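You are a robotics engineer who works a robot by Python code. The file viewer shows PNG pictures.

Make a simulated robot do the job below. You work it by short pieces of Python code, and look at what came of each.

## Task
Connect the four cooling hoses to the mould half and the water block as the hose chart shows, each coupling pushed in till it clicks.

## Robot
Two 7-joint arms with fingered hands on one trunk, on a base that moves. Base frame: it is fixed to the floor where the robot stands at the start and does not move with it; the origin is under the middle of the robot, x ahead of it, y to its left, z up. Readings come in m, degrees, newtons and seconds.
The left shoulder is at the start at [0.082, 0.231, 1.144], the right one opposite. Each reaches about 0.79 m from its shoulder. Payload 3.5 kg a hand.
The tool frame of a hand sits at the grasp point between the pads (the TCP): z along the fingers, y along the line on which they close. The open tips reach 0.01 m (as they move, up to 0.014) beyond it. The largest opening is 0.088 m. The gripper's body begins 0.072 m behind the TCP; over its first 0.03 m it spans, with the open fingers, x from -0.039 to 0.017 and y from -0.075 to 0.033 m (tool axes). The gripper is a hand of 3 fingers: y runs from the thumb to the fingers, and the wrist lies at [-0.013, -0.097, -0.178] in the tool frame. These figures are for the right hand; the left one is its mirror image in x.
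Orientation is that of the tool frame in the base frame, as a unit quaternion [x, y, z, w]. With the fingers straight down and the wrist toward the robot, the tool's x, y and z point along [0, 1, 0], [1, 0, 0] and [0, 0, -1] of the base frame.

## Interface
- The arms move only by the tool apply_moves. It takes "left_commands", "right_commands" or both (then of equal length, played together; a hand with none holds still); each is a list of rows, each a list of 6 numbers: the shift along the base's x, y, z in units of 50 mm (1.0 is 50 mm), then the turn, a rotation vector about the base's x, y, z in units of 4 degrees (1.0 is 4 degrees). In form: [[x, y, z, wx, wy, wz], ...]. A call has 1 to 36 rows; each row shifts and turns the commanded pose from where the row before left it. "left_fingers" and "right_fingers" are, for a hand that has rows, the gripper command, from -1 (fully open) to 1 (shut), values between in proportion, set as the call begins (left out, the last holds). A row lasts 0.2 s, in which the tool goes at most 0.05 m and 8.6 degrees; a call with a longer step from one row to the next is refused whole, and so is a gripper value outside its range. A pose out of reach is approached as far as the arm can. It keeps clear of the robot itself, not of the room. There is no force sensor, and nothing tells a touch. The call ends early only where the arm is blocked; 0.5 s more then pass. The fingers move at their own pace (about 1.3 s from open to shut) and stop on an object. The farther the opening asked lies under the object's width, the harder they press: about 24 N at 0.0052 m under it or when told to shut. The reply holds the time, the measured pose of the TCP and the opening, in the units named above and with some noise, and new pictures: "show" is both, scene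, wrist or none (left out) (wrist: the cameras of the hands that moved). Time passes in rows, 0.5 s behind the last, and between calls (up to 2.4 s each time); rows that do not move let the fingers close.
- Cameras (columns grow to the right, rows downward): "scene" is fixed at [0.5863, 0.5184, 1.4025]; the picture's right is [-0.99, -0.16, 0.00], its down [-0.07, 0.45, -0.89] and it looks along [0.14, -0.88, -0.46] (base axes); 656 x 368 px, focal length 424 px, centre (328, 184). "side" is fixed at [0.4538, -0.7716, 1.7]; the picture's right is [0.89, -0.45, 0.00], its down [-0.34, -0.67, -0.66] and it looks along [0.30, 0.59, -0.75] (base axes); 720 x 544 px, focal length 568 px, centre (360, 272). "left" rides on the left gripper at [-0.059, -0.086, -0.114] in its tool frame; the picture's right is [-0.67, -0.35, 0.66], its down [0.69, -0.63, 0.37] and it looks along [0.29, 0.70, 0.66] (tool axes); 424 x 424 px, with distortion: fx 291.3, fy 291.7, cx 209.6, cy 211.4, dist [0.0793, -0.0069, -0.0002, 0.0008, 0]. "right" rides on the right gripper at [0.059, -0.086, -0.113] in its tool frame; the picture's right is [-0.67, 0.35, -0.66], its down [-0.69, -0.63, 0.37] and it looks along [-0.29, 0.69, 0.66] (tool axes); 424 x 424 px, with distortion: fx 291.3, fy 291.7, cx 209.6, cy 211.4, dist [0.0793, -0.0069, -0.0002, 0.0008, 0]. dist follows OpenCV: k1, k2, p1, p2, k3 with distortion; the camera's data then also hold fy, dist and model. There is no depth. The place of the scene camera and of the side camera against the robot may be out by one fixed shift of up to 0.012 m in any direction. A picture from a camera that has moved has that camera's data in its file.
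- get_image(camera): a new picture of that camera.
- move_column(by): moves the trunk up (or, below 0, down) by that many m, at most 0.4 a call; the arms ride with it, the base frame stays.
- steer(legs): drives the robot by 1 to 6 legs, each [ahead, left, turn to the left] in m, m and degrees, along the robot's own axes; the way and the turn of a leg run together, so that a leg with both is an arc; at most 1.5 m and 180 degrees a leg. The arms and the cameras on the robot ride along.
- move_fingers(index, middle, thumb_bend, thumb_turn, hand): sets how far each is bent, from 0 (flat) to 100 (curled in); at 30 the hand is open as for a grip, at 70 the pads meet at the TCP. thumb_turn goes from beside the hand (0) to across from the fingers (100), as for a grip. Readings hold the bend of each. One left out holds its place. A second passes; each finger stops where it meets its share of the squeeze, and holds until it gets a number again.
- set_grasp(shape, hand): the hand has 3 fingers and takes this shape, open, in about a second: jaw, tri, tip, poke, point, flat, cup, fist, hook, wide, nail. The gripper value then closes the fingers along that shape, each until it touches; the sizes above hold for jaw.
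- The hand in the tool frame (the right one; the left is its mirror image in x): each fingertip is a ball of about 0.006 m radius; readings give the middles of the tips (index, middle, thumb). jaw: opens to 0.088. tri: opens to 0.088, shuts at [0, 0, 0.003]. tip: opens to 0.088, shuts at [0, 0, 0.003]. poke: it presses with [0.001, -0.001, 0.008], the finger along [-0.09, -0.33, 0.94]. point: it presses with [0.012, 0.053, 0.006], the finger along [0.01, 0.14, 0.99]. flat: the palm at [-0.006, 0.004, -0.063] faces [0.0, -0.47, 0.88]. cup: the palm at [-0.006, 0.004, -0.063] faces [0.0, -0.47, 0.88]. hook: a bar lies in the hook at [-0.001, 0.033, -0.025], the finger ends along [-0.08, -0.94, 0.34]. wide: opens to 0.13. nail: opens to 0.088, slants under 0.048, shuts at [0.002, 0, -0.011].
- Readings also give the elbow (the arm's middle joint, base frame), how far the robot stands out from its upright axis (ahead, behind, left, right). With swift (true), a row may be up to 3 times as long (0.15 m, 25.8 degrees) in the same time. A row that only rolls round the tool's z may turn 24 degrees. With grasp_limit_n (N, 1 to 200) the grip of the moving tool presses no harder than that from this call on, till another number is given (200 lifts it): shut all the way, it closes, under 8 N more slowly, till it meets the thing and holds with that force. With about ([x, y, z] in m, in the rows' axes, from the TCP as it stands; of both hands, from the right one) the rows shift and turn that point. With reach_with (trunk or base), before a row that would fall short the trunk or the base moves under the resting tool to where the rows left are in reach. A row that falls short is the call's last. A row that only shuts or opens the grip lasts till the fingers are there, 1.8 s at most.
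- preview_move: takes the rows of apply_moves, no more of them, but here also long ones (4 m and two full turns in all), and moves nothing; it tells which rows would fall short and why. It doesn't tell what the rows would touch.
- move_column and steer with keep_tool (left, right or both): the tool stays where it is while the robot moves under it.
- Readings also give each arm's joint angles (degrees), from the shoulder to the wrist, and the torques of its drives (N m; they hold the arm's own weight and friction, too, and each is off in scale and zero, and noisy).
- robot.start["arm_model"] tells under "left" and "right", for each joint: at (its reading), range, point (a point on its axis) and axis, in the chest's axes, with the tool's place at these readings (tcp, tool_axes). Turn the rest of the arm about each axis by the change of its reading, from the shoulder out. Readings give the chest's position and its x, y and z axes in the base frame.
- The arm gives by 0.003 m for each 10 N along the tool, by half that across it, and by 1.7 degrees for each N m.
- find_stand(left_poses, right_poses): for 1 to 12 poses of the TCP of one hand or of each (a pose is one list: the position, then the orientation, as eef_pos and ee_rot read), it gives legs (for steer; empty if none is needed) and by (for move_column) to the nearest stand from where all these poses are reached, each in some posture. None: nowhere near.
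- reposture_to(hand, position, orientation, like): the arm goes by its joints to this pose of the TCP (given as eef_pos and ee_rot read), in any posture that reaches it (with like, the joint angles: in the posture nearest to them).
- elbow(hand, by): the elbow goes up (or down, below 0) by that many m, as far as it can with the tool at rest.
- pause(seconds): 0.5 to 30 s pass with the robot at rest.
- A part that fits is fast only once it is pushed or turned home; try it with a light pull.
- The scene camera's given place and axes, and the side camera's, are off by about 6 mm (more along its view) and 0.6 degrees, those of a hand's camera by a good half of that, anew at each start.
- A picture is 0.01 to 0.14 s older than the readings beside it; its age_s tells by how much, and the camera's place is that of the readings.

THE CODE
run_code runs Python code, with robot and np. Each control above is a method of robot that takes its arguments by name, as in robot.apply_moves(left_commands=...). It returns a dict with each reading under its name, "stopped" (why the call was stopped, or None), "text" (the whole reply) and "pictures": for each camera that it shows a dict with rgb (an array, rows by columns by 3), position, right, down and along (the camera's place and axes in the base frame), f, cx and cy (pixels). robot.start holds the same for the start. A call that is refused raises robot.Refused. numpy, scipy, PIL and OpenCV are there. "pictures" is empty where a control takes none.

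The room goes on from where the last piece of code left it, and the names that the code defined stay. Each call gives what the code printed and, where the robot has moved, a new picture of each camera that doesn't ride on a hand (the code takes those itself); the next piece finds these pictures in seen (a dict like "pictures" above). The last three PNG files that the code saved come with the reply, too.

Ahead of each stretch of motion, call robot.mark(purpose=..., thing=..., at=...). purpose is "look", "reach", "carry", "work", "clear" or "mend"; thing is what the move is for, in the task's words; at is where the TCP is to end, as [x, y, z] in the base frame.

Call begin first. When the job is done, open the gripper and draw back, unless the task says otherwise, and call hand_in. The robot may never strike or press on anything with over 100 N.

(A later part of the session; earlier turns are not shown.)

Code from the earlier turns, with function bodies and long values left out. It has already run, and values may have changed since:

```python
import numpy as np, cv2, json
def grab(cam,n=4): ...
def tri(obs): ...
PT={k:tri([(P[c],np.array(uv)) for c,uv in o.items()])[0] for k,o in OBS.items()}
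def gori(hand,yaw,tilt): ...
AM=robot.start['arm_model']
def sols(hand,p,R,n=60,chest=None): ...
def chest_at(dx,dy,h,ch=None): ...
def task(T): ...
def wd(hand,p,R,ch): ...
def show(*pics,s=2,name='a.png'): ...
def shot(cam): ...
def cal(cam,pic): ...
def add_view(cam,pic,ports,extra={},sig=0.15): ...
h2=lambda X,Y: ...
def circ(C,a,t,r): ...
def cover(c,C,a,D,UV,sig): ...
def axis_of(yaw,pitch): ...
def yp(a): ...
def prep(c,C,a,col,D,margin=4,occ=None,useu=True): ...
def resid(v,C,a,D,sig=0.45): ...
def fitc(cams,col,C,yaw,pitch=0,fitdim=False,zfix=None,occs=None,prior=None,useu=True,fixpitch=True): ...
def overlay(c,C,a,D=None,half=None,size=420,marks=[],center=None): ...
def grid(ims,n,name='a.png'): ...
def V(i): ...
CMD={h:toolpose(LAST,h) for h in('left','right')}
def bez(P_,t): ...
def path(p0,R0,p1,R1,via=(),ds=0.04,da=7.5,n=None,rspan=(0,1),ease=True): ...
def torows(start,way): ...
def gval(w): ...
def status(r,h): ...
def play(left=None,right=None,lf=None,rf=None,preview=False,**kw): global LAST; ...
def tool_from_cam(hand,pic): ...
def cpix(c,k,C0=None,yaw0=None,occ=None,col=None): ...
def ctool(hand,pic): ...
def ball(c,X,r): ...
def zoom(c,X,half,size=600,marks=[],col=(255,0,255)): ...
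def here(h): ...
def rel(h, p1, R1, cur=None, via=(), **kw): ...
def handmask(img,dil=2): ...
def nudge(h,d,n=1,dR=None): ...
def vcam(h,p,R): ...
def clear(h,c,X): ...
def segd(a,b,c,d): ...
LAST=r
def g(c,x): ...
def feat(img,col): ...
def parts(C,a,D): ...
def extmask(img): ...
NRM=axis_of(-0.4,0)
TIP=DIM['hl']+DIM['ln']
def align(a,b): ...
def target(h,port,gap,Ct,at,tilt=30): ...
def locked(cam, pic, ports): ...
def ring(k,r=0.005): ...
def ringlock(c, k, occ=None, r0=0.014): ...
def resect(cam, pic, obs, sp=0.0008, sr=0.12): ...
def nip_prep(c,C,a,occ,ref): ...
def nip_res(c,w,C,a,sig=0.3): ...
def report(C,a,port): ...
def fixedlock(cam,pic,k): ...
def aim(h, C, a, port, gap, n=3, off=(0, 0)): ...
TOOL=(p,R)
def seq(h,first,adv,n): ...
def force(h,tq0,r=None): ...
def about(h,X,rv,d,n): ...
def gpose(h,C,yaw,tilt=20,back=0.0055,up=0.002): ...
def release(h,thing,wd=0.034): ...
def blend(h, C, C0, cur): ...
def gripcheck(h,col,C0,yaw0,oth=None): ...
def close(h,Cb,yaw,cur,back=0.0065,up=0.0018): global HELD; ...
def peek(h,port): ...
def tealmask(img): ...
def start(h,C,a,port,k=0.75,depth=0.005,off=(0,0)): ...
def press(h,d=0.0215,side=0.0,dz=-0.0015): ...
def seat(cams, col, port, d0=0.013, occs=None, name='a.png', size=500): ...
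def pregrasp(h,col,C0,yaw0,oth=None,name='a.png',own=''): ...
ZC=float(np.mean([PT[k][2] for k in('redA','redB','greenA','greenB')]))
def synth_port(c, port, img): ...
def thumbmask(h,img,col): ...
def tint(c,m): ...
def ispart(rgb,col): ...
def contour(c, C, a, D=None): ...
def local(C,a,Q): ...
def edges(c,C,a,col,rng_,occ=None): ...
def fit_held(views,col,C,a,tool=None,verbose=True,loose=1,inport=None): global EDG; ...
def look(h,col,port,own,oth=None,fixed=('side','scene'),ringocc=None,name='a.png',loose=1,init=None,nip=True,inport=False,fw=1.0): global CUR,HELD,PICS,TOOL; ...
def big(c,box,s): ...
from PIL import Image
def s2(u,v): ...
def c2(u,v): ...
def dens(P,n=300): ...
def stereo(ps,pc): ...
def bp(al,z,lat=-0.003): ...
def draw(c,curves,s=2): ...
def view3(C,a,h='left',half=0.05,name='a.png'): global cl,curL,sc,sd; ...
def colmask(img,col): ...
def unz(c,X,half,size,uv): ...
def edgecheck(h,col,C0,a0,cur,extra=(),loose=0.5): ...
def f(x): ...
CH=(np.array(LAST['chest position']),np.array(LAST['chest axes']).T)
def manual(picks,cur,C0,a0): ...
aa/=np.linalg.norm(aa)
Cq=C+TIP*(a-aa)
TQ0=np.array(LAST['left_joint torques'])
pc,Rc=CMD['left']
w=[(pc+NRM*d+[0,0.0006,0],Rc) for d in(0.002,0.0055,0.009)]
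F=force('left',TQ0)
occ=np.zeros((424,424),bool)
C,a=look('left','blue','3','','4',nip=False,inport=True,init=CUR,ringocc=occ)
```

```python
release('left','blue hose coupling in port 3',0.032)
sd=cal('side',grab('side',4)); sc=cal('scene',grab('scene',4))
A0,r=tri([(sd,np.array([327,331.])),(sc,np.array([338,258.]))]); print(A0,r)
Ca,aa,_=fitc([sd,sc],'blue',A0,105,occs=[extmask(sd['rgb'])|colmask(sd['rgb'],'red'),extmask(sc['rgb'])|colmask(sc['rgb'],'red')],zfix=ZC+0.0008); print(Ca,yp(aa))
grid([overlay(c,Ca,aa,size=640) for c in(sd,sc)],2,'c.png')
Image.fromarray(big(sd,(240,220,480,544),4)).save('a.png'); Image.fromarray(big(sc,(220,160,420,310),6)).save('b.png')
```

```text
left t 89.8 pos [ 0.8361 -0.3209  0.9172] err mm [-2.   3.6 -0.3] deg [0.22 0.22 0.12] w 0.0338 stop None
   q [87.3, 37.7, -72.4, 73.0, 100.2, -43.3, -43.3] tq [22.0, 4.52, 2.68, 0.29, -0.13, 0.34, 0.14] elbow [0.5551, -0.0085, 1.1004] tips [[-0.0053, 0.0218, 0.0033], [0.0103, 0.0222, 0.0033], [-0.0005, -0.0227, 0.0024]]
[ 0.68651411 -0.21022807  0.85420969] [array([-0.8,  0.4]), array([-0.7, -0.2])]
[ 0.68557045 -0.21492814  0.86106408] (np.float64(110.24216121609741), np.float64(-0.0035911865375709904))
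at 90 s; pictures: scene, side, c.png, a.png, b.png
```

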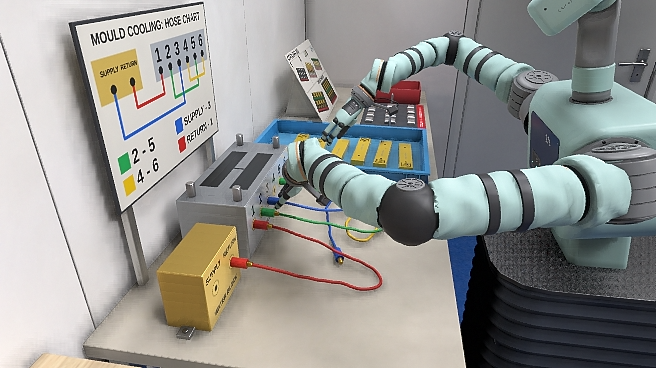

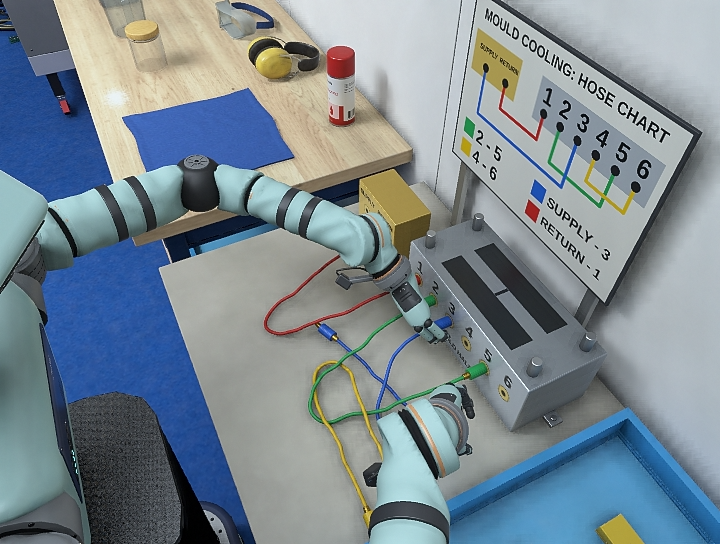

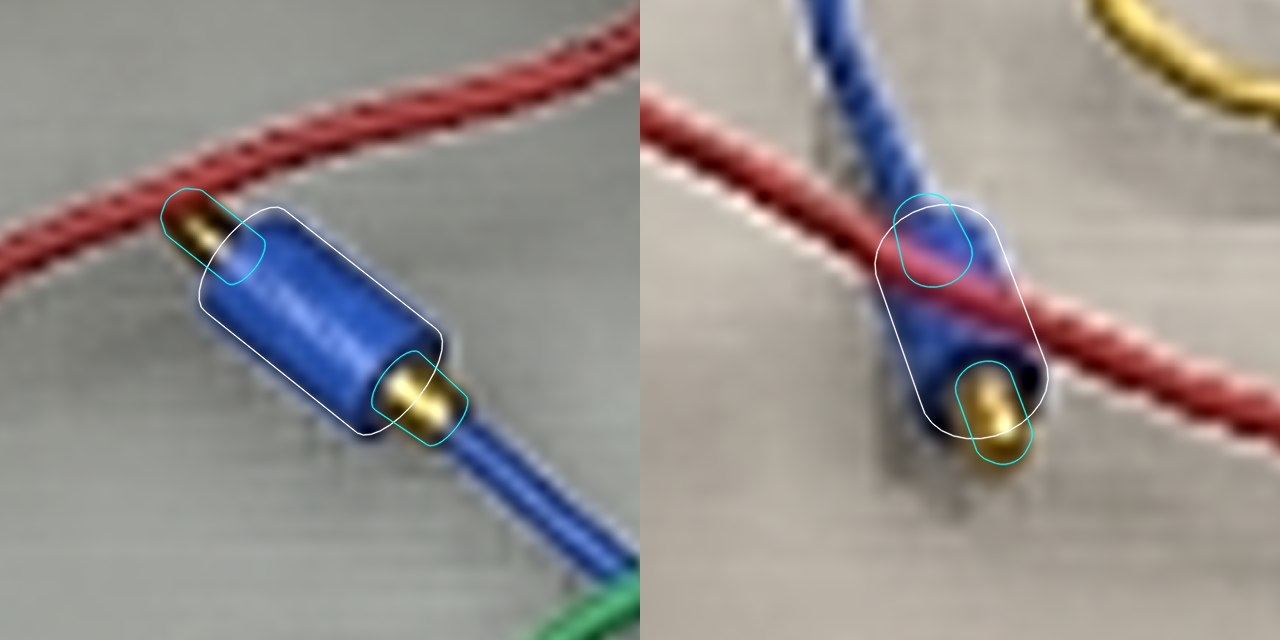

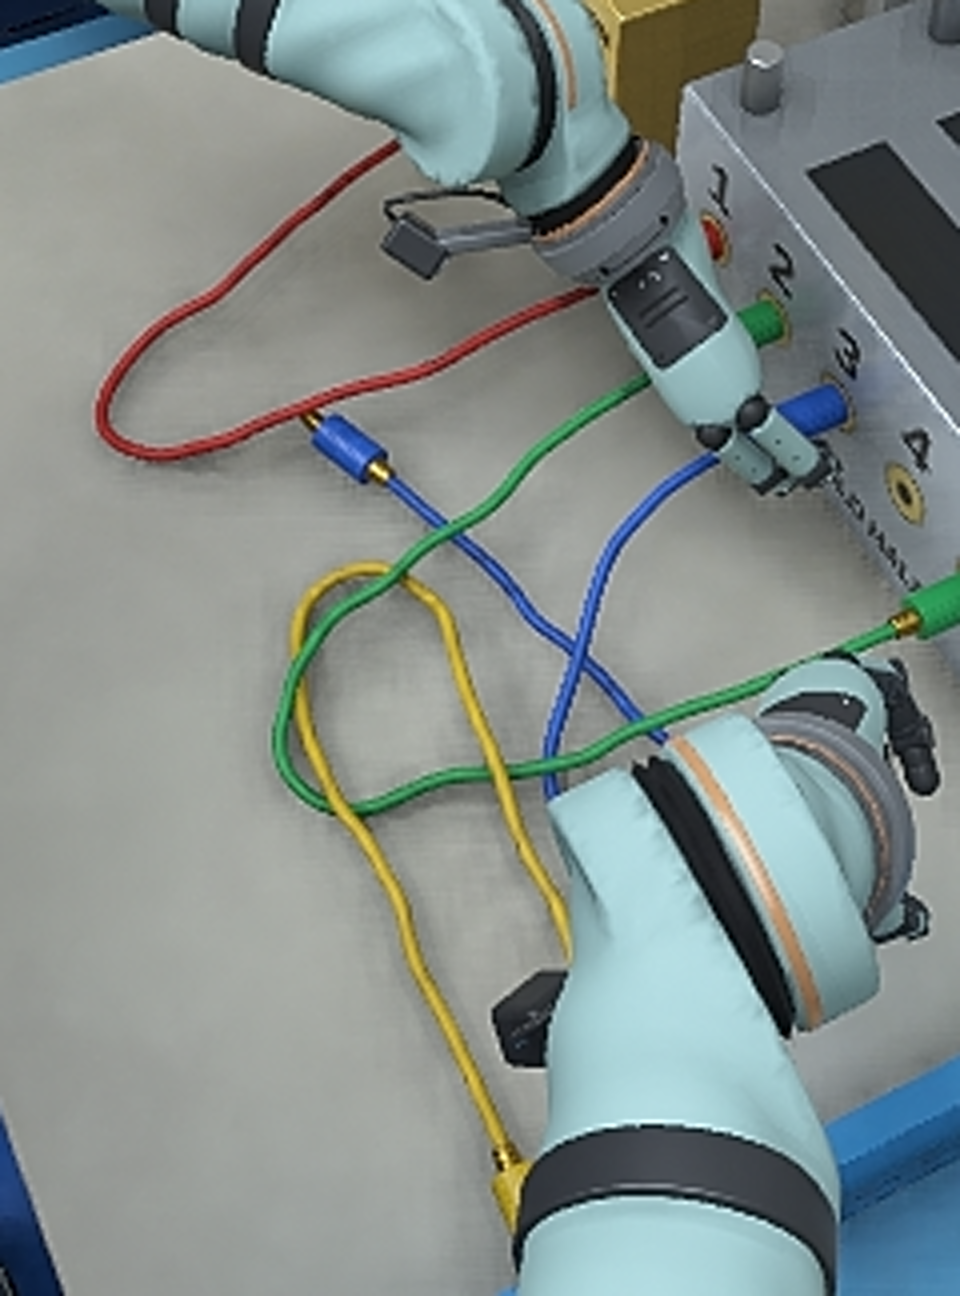

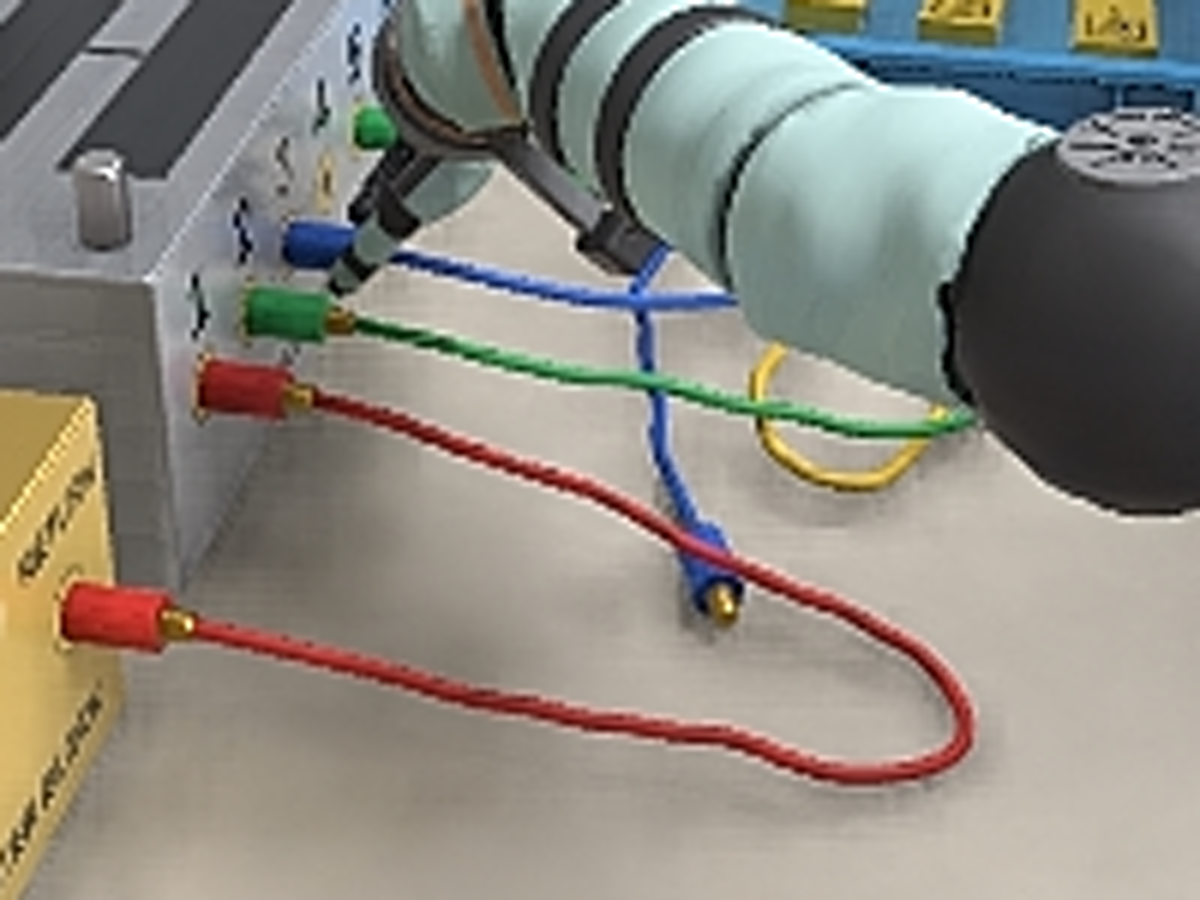

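```python
CA=Ca.copy(); CA[2]=ZC+0.0004; yA=109.0; aA=axis_of(yA,0)
pg,Rg=gpose('left',CA,yA,tilt=22,back=0.0115,up=0.002)
pre=pg-Rg[:,2]*0.014-aA*0.005
curL=here('left'); p0,R0=curL[:2]
w=rel('left',pre,Rg,curL,via=[p0-R0[:,2]*0.085,np.array([0.73,-0.29,1.0]),pre+[0.004,-0.012,0.09]],rspan=(0.1,0.85),da=8.4)
print(len(w)); print(np.round([x[0] for x in w],3)); print(AM['left']['range'])
play(left=w+[(w[-1][0]+pg-pre,w[-1][1])],preview=True)
```

```text
24
[[ 0.835 -0.324  0.922]
 [ 0.831 -0.324  0.927]
 [ 0.826 -0.323  0.933]
 [ 0.821 -0.322  0.94 ]
 [ 0.814 -0.321  0.947]
 [ 0.806 -0.319  0.954]
 [ 0.797 -0.316  0.961]
 [ 0.786 -0.312  0.967]
 [ 0.776 -0.307  0.973]
 [ 0.764 -0.301  0.976]
 [ 0.752 -0.294  0.977]
 [ 0.741 -0.286  0.975]
 [ 0.731 -0.278  0.97 ]
 [ 0.722 -0.27   0.963]
 [ 0.715 -0.263  0.955]
 [ 0.709 -0.257  0.945]
 [ 0.705 -0.252  0.934]
 [ 0.702 -0.248  0.923]
 [ 0.699 -0.245  0.913]
 [ 0.698 -0.242  0.904]
 [ 0.697 -0.24   0.895]
 [ 0.696 -0.239  0.887]
 [ 0.695 -0.237  0.881]
 [ 0.695 -0.237  0.876]]
[[-66.0, 170.0], [-23.0, 147.0], [-147.0, 147.0], [2.0, 144.0], [-164.0, 164.0], [-164.0, 164.0], [-172.0, 172.0]]
every row is in reach
left fingertips at the last pose, as now bent (base frame): [[0.712, -0.221, 0.86], [0.708, -0.208, 0.866], [0.668, -0.231, 0.863]]
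at 90 s; pictures: scene, side
```

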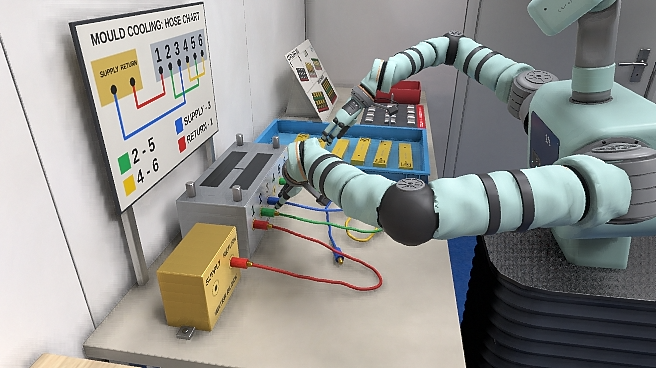

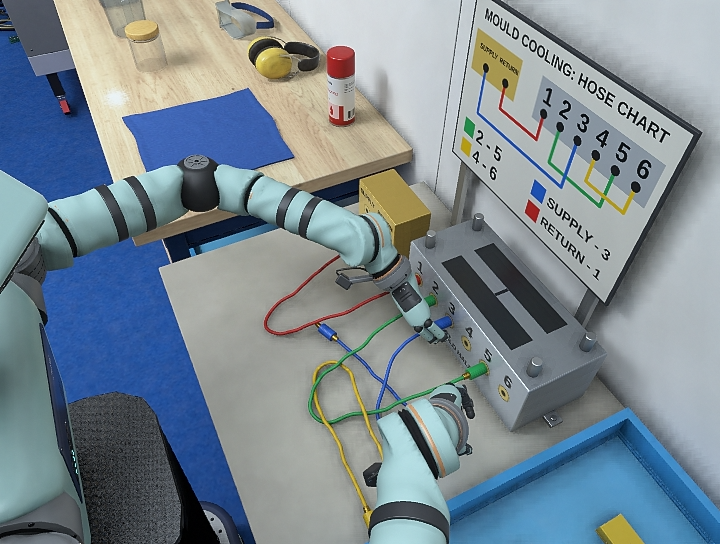

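```python
robot.mark(purpose='reach',thing='blue hose, second coupling',at=[float(v) for v in pg])
play(left=w)
curL=view3(CA,aA,half=0.045,name='b.png')
C,a=edgecheck('left','blue',CA,aA,curL,[dict(c=sc,edge=True,shift=0.3,w=1,rs=0.4,occ=colmask(sc['rgb'],'red'))])
```

```text
left t 95.0 pos [ 0.6921 -0.2345  0.8762] err mm [-3.   2.3  0.4] deg [ 0.17  0.   -0.09] w 0.0335 stop None
   q [104.5, 32.1, -99.5, 97.5, 102.8, -115.6, 140.8] tq [18.91, 3.85, 2.46, -1.48, -0.38, -0.39, 0.15] elbow [0.5606, -0.0614, 1.1677] tips [[-0.0053, 0.0218, 0.0033], [0.0103, 0.0222, 0.0033], [-0.0005, -0.0227, 0.0024]]
[ 0.6933 -0.2337  0.8757]
shifts px [-0.22 -0.06 -0.11  0.23] sd [0.45 0.61 0.61 0.64 0.69] edges [82, 49]
[ 0.6859 -0.2157  0.8592] [109.8   0.2] ahead 19.4 lat -1.3 below 16.5
at 95 s; pictures: scene, side, b.png, a.png
```

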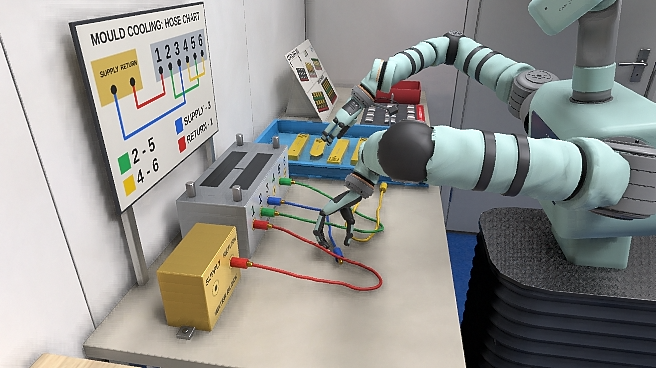

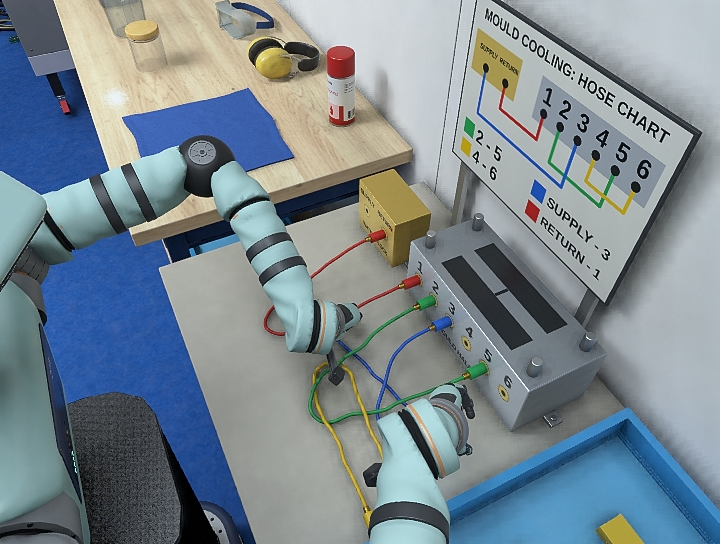

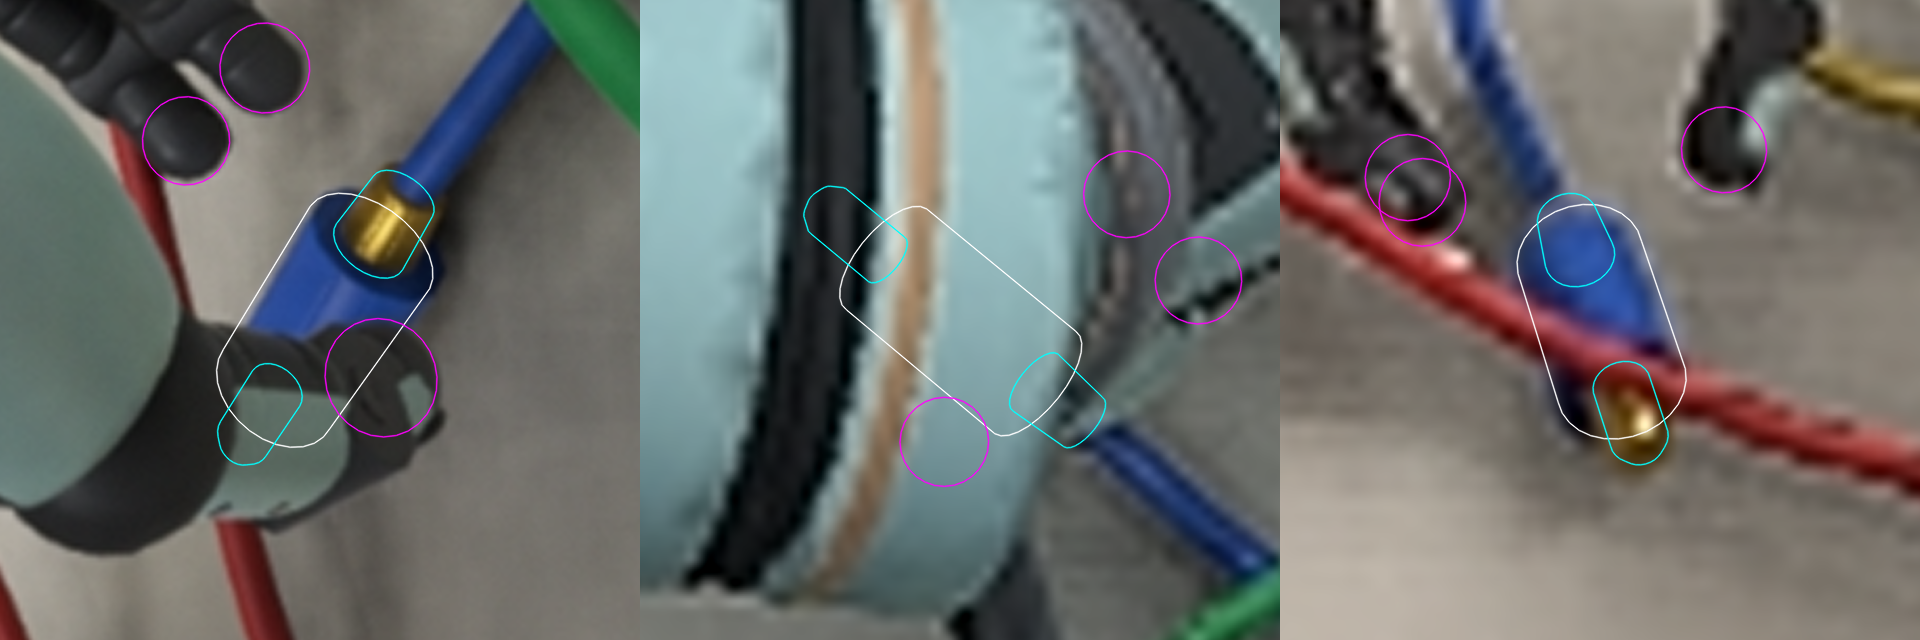

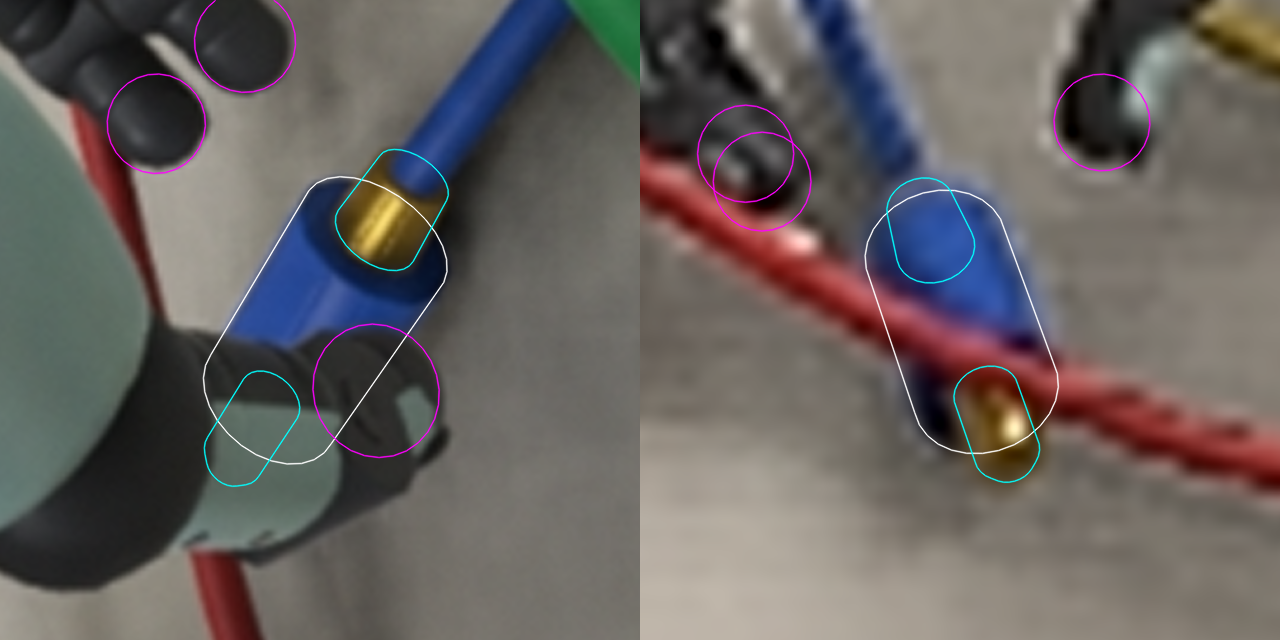

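```python
aA=axis_of(109.8,0); mv=aA*0.0077+np.array([0,0,-0.0138])
play(left=nudge('left',mv,2))
curL=view3(C,a,half=0.045,name='b.png')
C,a=edgecheck('left','blue',C,a,curL,[dict(c=sc,edge=True,shift=0.3,w=1,rs=0.4,occ=colmask(sc['rgb'],'red'))])
```

```text
left t 95.9 pos [ 0.6897 -0.2267  0.8636] err mm [-2.8  2.8  1.6] deg [ 0.15  0.16 -0.06] w 0.0335 stop None
   q [103.1, 32.5, -100.4, 98.5, 100.8, -114.7, 141.5] tq [18.46, 3.37, 2.14, -1.93, -0.39, -0.31, 0.12] elbow [0.5634, -0.0563, 1.1592] tips [[-0.0053, 0.0218, 0.0033], [0.0103, 0.0222, 0.0033], [-0.0005, -0.0227, 0.0024]]
[ 0.69   -0.2264  0.8629]
shifts px [-0.45 -0.1   0.05  0.14] sd [0.43 0.55 0.56 0.77 0.78] edges [105, 34]
[ 0.6863 -0.2151  0.8597] [109.1   0.4] ahead 11.9 lat 0.2 below 3.3
at 96 s; pictures: scene, side, b.png, a.png
```

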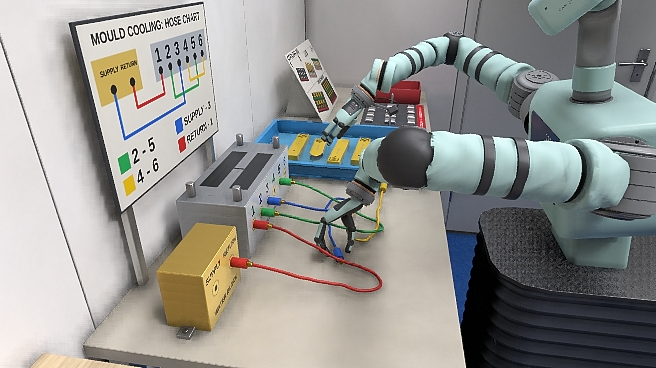

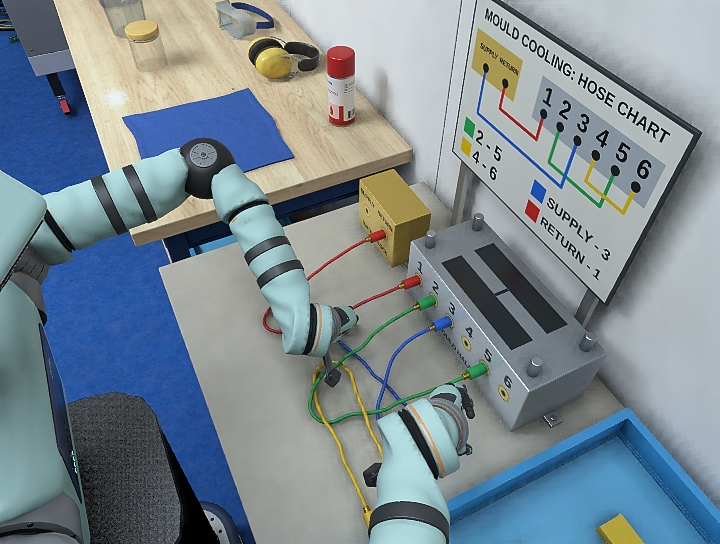

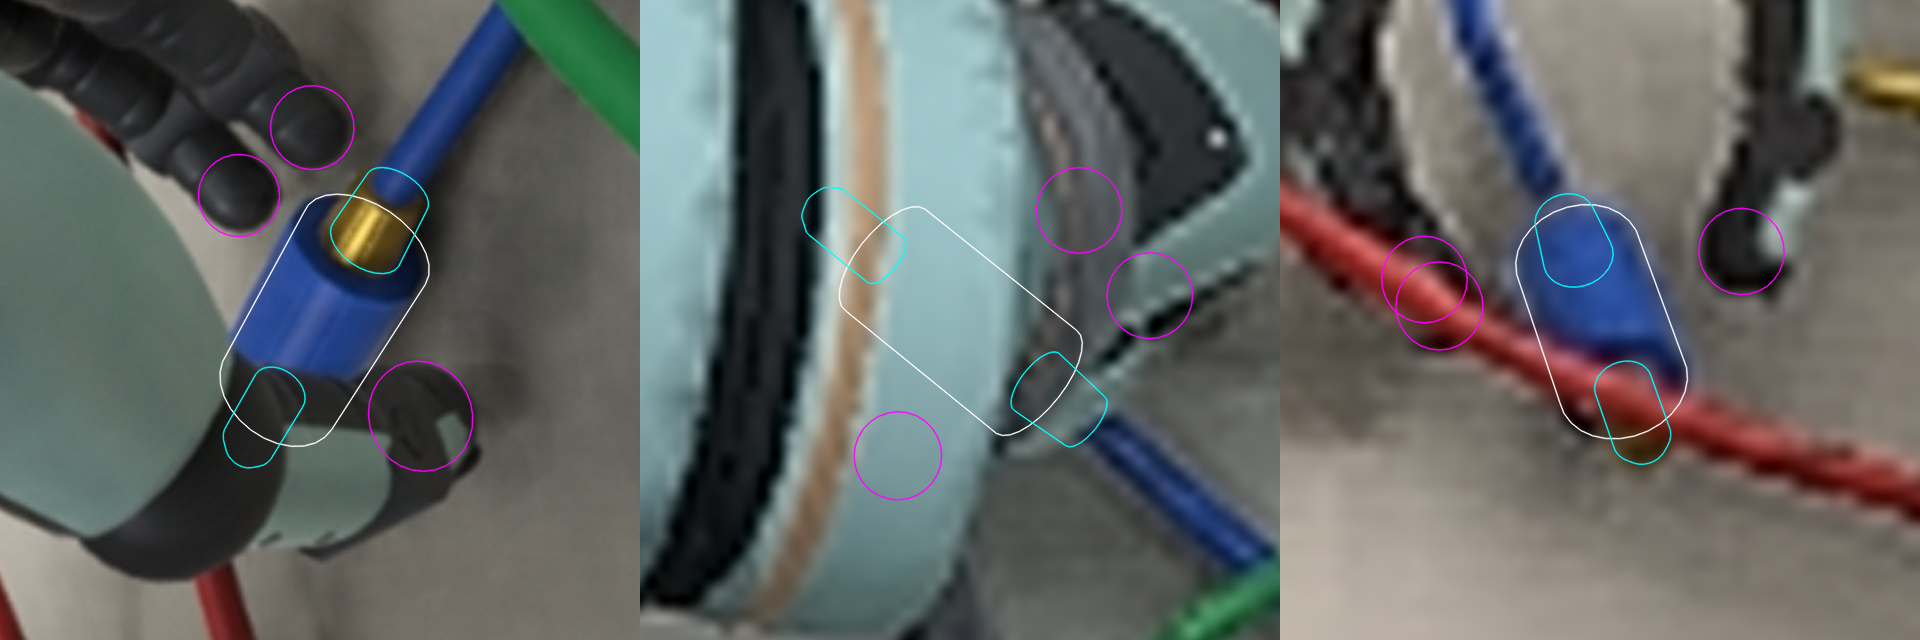

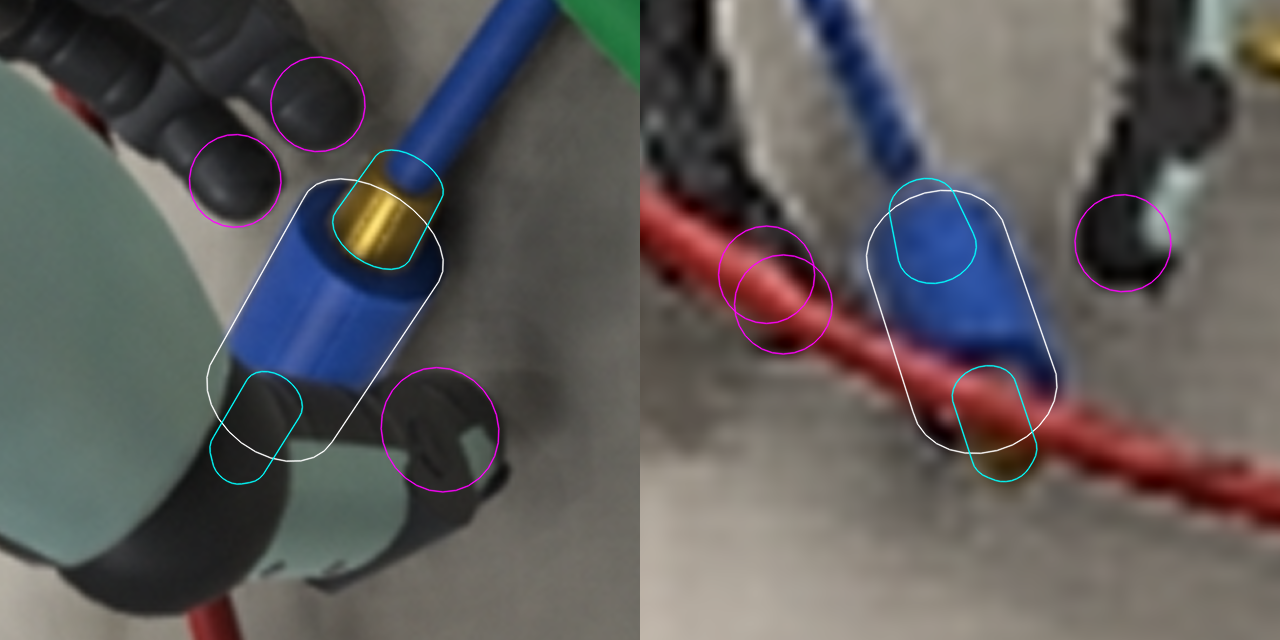

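```python
robot.mark(purpose='reach',thing='blue hose, second coupling (grip)',at=[float(v) for v in curL[0]+[0,0,-0.001]])
w=nudge('left',np.array([0,0,-0.0011])+aA*0.0005+curL[1][:,1]*0.0008); play(left=w+w+w,lf=1.0)
curL=here('left'); p0,R0=curL[:2]; HELD=dict(Ct=np.array([0.0095,-0.0017,0.0072]),at=np.array([0.927,0,0.375]))
if 0.004<LAST['left_width']<0.019:
    pm=np.array([0.712,-0.125,0.945]); Rm=gori('left',72,26)
    w=rel('left',pm,Rm,curL,via=[p0-aA*0.045+[0,0,0.012],p0-aA*0.03+[0,0,0.085],np.array([0.70,-0.19,0.95])],rspan=(0.2,1),ds=0.025)
    print(np.round([x[0] for x in w],3))
    robot.mark(purpose='carry',thing='blue hose coupling to SUPPLY',at=[float(v) for v in target('left','S',0.011,HELD['Ct'],HELD['at'])[0]])
    play(left=w)
curL=here('left'); show(curL[2],shot('right'),name='b.png')
```

```text
left t 97.0 pos [ 0.6923 -0.2277  0.8629] err mm [-0.8  1.1  2. ] deg [ 0.09 -0.11 -0.04] w 0.0135 stop None
   q [102.9, 32.4, -100.3, 98.1, 100.5, -114.6, 141.1] tq [17.57, 3.68, 2.01, -0.88, 0.1, 0.1, 0.14] elbow [0.5622, -0.058, 1.1618] tips [[-0.0046, 0.0122, 0.0033], [0.0101, 0.0114, 0.0044], [-0.0003, -0.0171, 0.0029]]
[[ 0.696 -0.238  0.865]
 [ 0.7   -0.248  0.877]
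 [ 0.703 -0.25   0.897]
 [ 0.704 -0.239  0.918]
 [ 0.704 -0.22   0.933]
 [ 0.705 -0.197  0.941]
 [ 0.707 -0.174  0.945]
 [ 0.709 -0.153  0.945]
 [ 0.712 -0.137  0.945]
 [ 0.713 -0.126  0.944]]
left t 100.0 pos [ 0.7121 -0.1244  0.9463] err mm [-1.2  2.   2.4] deg [ 0.03 -0.09  0.  ] w 0.0044 stop None
   q [96.4, 66.0, -85.5, 120.9, 76.5, -93.8, 86.5] tq [17.03, 3.6, 2.71, -1.35, -0.49, -0.28, 0.14] elbow [0.4955, 0.1015, 1.1765] tips [[-0.0088, 0.0062, 0.0033], [0.0102, 0.0079, 0.0043], [-0.0012, -0.0141, 0.0039]]
at 100 s; pictures: scene, side, b.png
```

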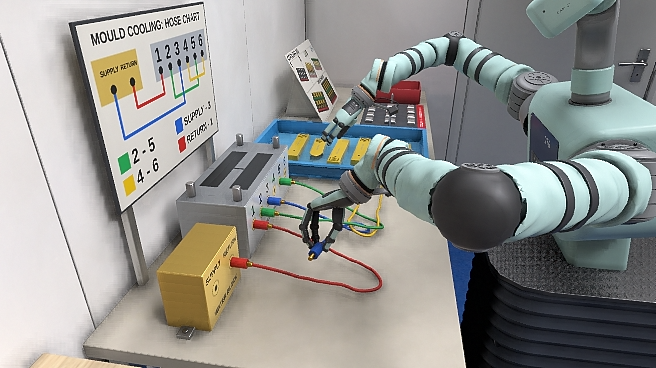

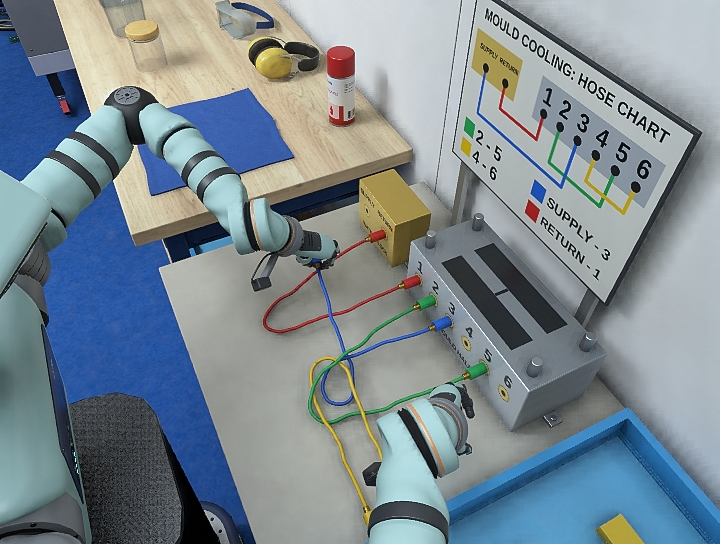

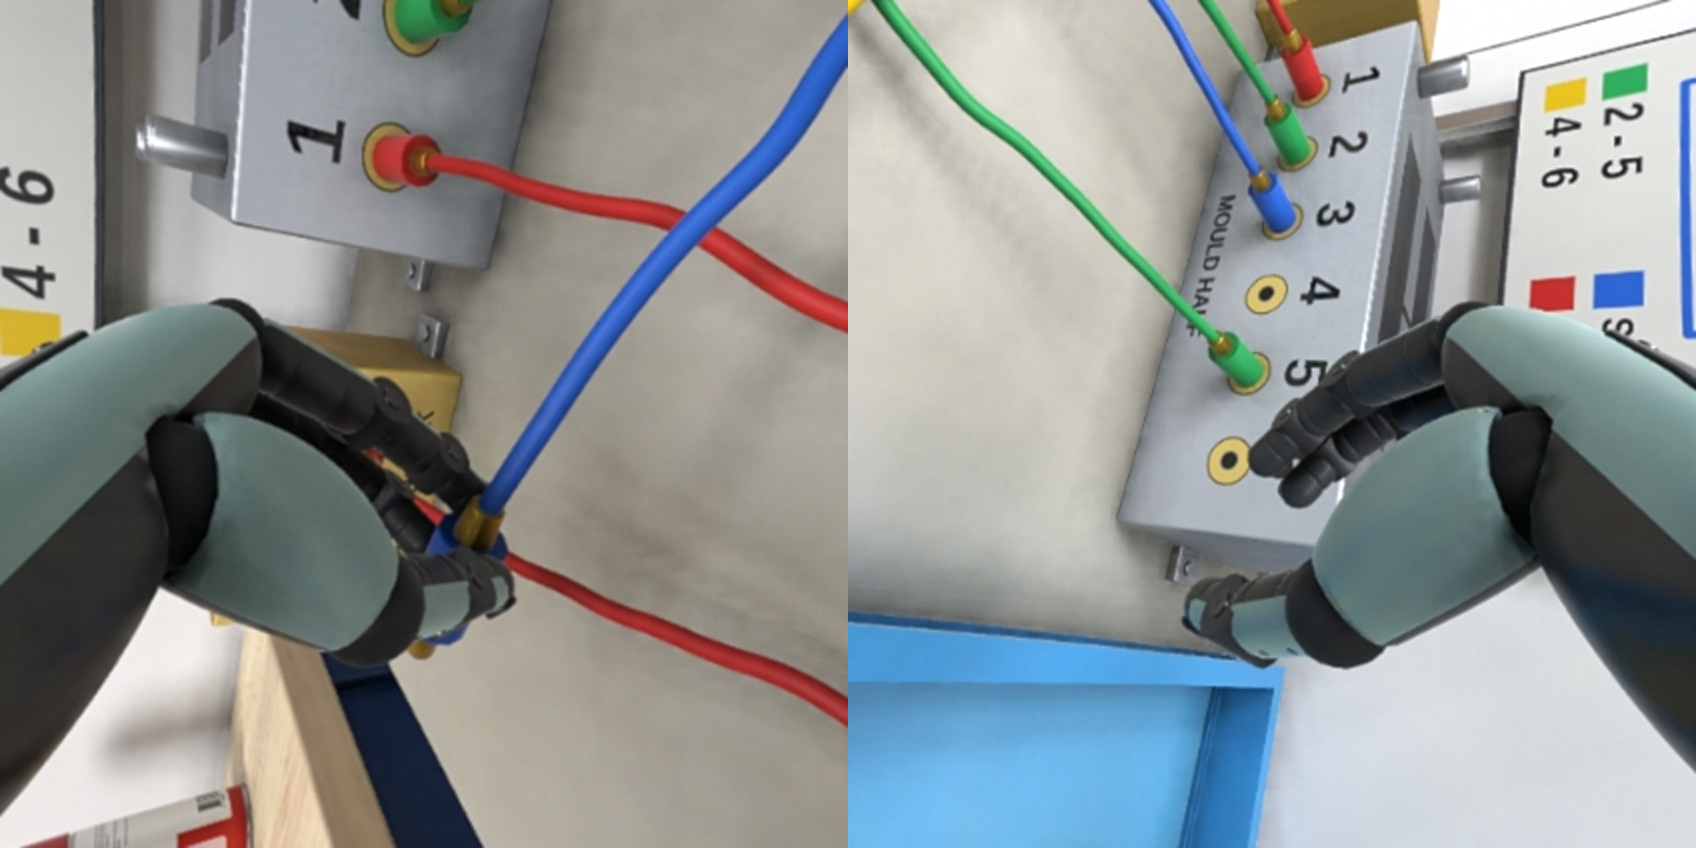

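```python
sd=cal('side',grab('side',4)); sc=cal('scene',grab('scene',4))
Image.fromarray(big(sd,(280,290,440,450),7)).save('b.png')
p,R=curL[:2]; cl=cal('left',curL[2]); C0=p+R@np.array([0.0105,-0.003,0.009]); at=np.array([0.87,-0.08,0.48]); at/=np.linalg.norm(at)
grid([zoom(c,C0,0.04*c['f']/np.linalg.norm(C0-c['position']),640) for c in(cl,sc,sd)],3,'c.png')
Image.fromarray(big(sc,(250,170,410,290),7)).save('a.png')
```

```text
at 100 s; pictures: b.png, c.png, a.png
```

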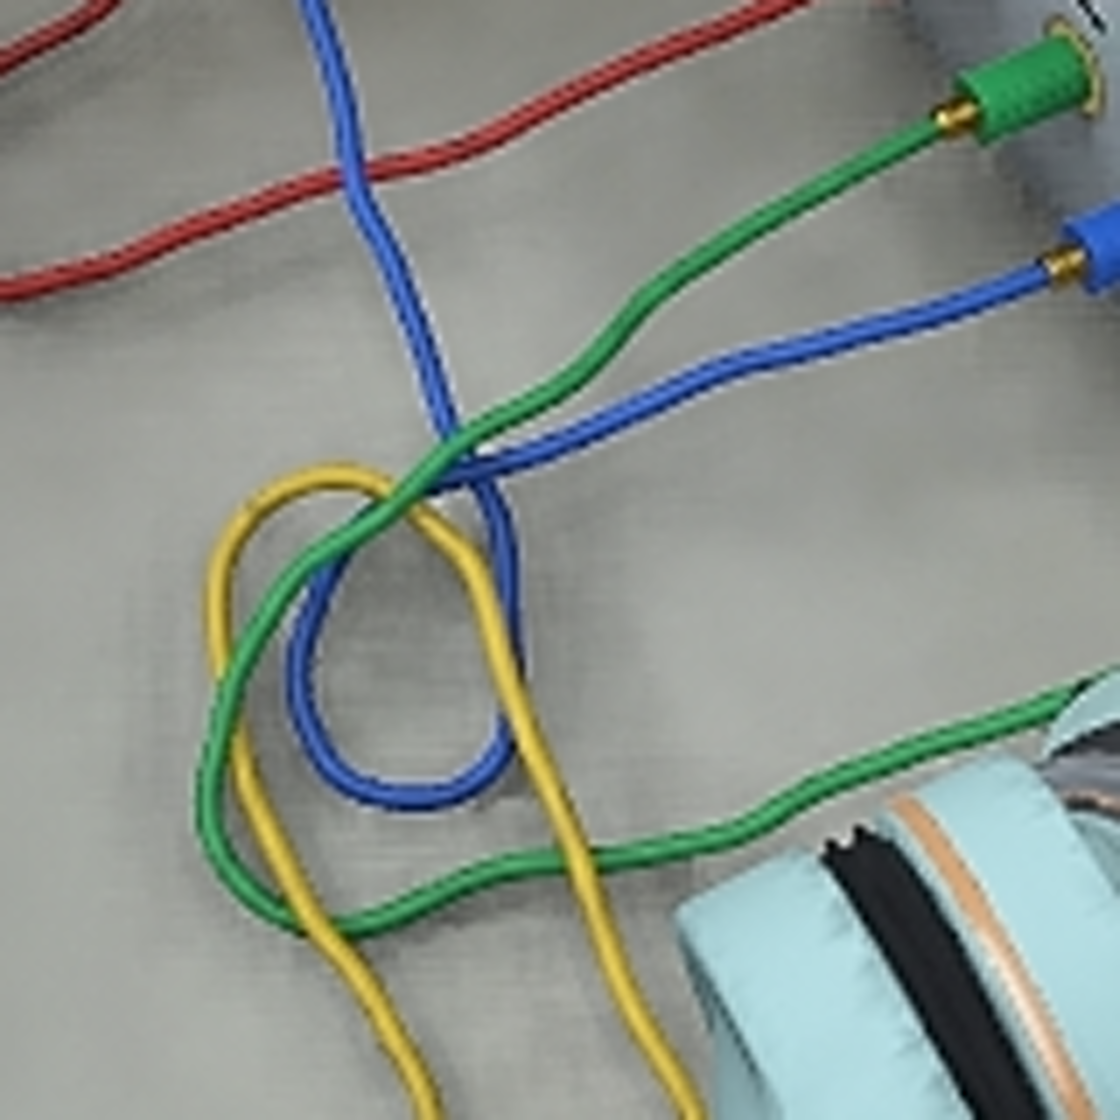

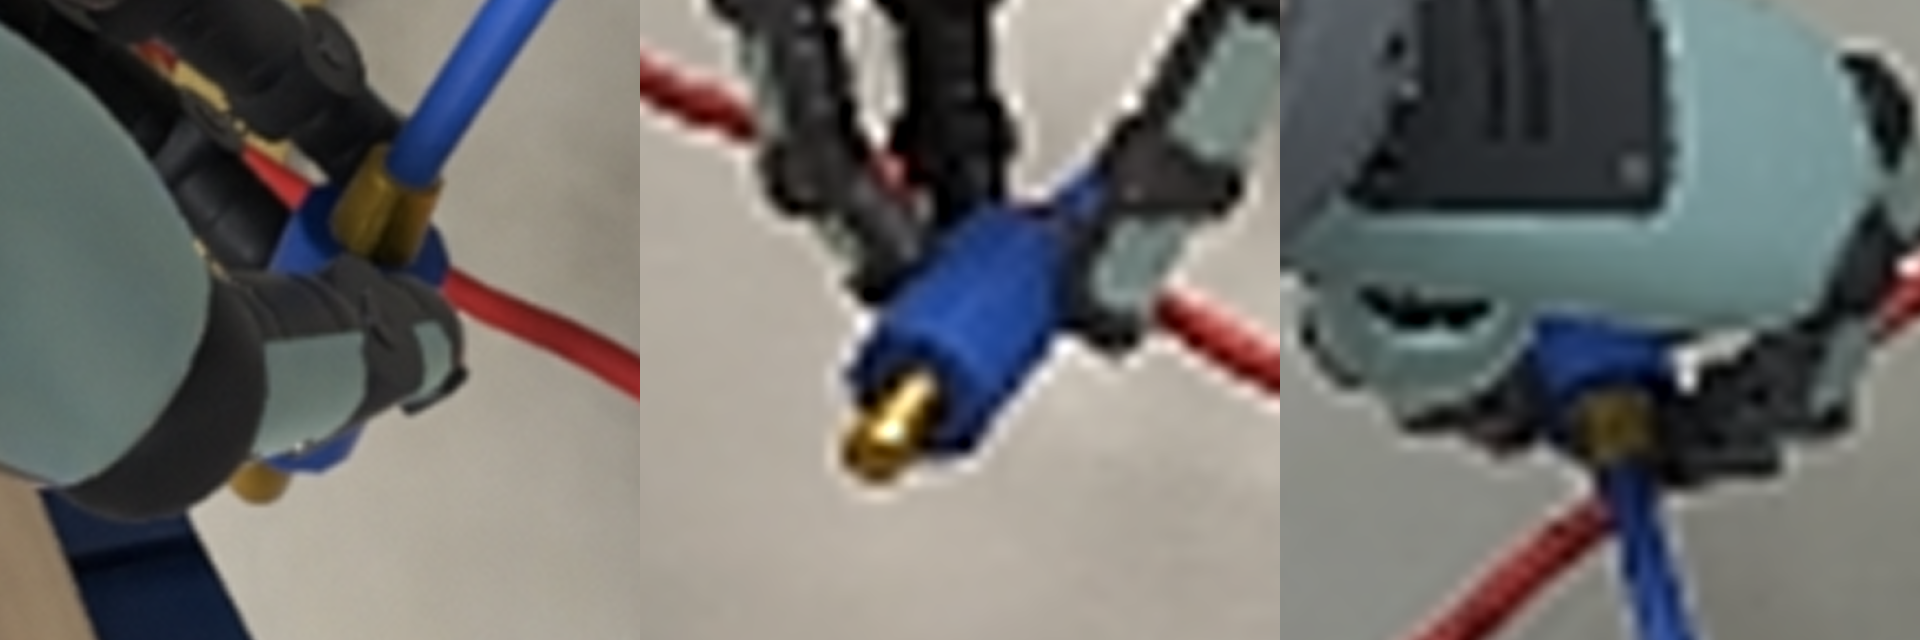

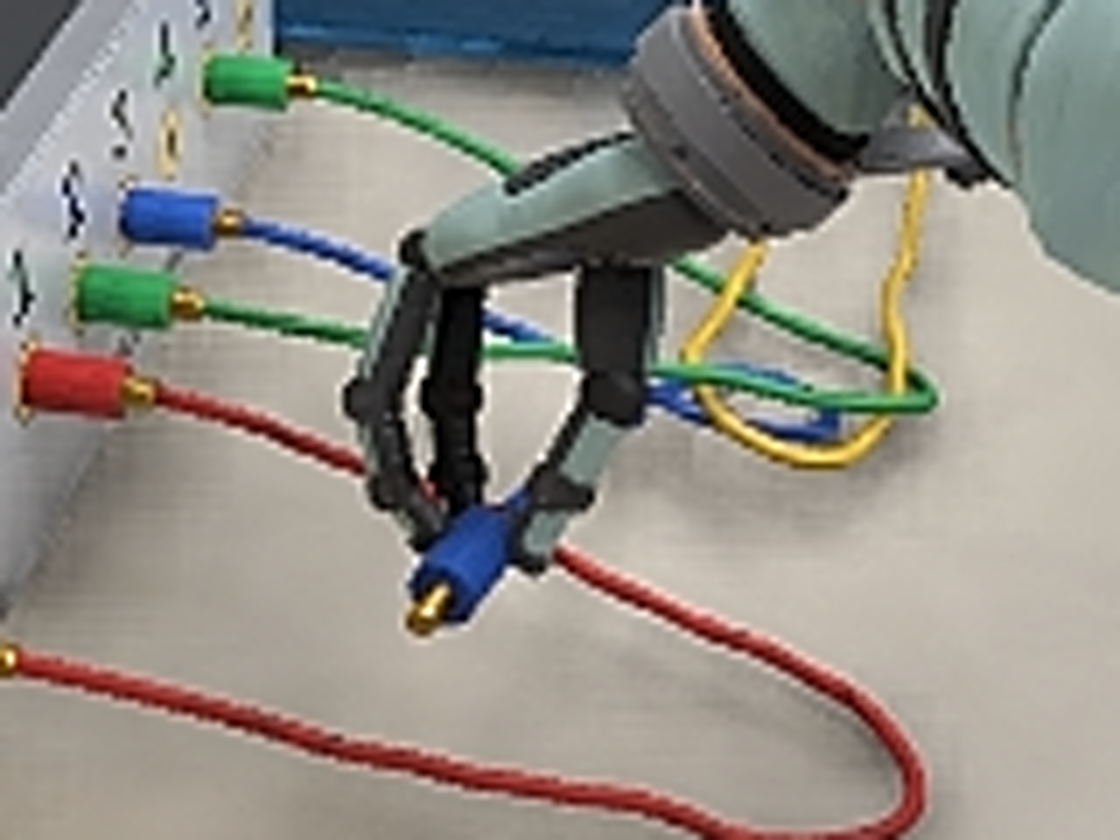

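```python
def U(c,uv,X=None,size=640,hw=0.04):
    X=C0 if X is None else X; return unz(c,X,hw*c['f']/np.linalg.norm(X-c['position']),size,uv)
picks=[(cl,-0.015,U(cl,(368,245)),1),(cl,0.027,U(cl,(264,477)),0.7),(sc,0.015,U(sc,(272,385)),0.7),(sc,0.027,U(sc,(236,447)),0.7),(sd,-0.0245,U(sd,(338,432)),0.5)]
C1,a1=manual(picks,curL,C0,R@at)
C,a=edgecheck('left','blue',C1,a1,curL,[dict(c=sc,edge=True,shift=0.6,w=0.6,rs=0.4)],loose=0.3)
HELD=dict(Ct=R.T@(C-p),at=R.T@a); print(HELD)
at=HELD['at']+[0,-0.03,0.03]; at/=np.linalg.norm(at)
pt,Rt=target('left','S',0.013,HELD['Ct'],at); print(pt,np.degrees(np.arccos(-Rt[2,2])),wd('left',pt+NRM*0.036,Rt,CH))
w=rel('left',pt,Rt,curL,via=[np.array([0.73,-0.06,0.945]),pt-NRM*0.045+[0,0,0.006]],rspan=(0,0.9),ds=0.02,da=7)
print(np.round([x[0] for x in w],3)); play(left=w+seq('left',w[-1:],0.037,2),preview=True)
```

```text
[ 7.148e+02 -1.095e+02  9.408e+02  7.650e+01  1.000e-01] [-0.3 -0.5 -0.4 -0.2 -0.4  1.  -0.6  0.7  0.5  0.9  0.1  0.5 -0.4 -0.
  0.3 -1.7]
shifts px [-0.27 -0.32  0.09  0.22] sd [0.52 0.62 0.55 0.32 0.32] edges [77, 71]
[ 0.7137 -0.1112  0.9414] [77.3  2.5] ahead 13.9 lat -3.9 below 4.3
{'Ct': array([ 0.0102714, -0.0039287,  0.0098536]), 'at': array([ 0.91170158, -0.09338229,  0.40009995])}
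[ 0.8135106  -0.01430346  0.91992375] 25.292523759478037 0.5680717326942922
[[ 0.715 -0.122  0.944]
 [ 0.716 -0.115  0.944]
 [ 0.719 -0.108  0.943]
 [ 0.722 -0.099  0.942]
 [ 0.726 -0.089  0.941]
 [ 0.731 -0.079  0.94 ]
 [ 0.737 -0.069  0.938]
 [ 0.743 -0.058  0.936]
 [ 0.751 -0.049  0.934]
 [ 0.759 -0.04   0.931]
 [ 0.768 -0.032  0.928]
 [ 0.777 -0.026  0.926]
 [ 0.786 -0.021  0.923]
 [ 0.795 -0.018  0.921]
 [ 0.802 -0.016  0.92 ]
 [ 0.809 -0.016  0.919]
 [ 0.814 -0.015  0.918]]
every row is in reach
left fingertips at the last pose, as now bent (base frame): [[0.843, -0.019, 0.914], [0.859, -0.023, 0.921], [0.852, 0.001, 0.917]]
at 100 s; pictures: scene, side, a.png
```

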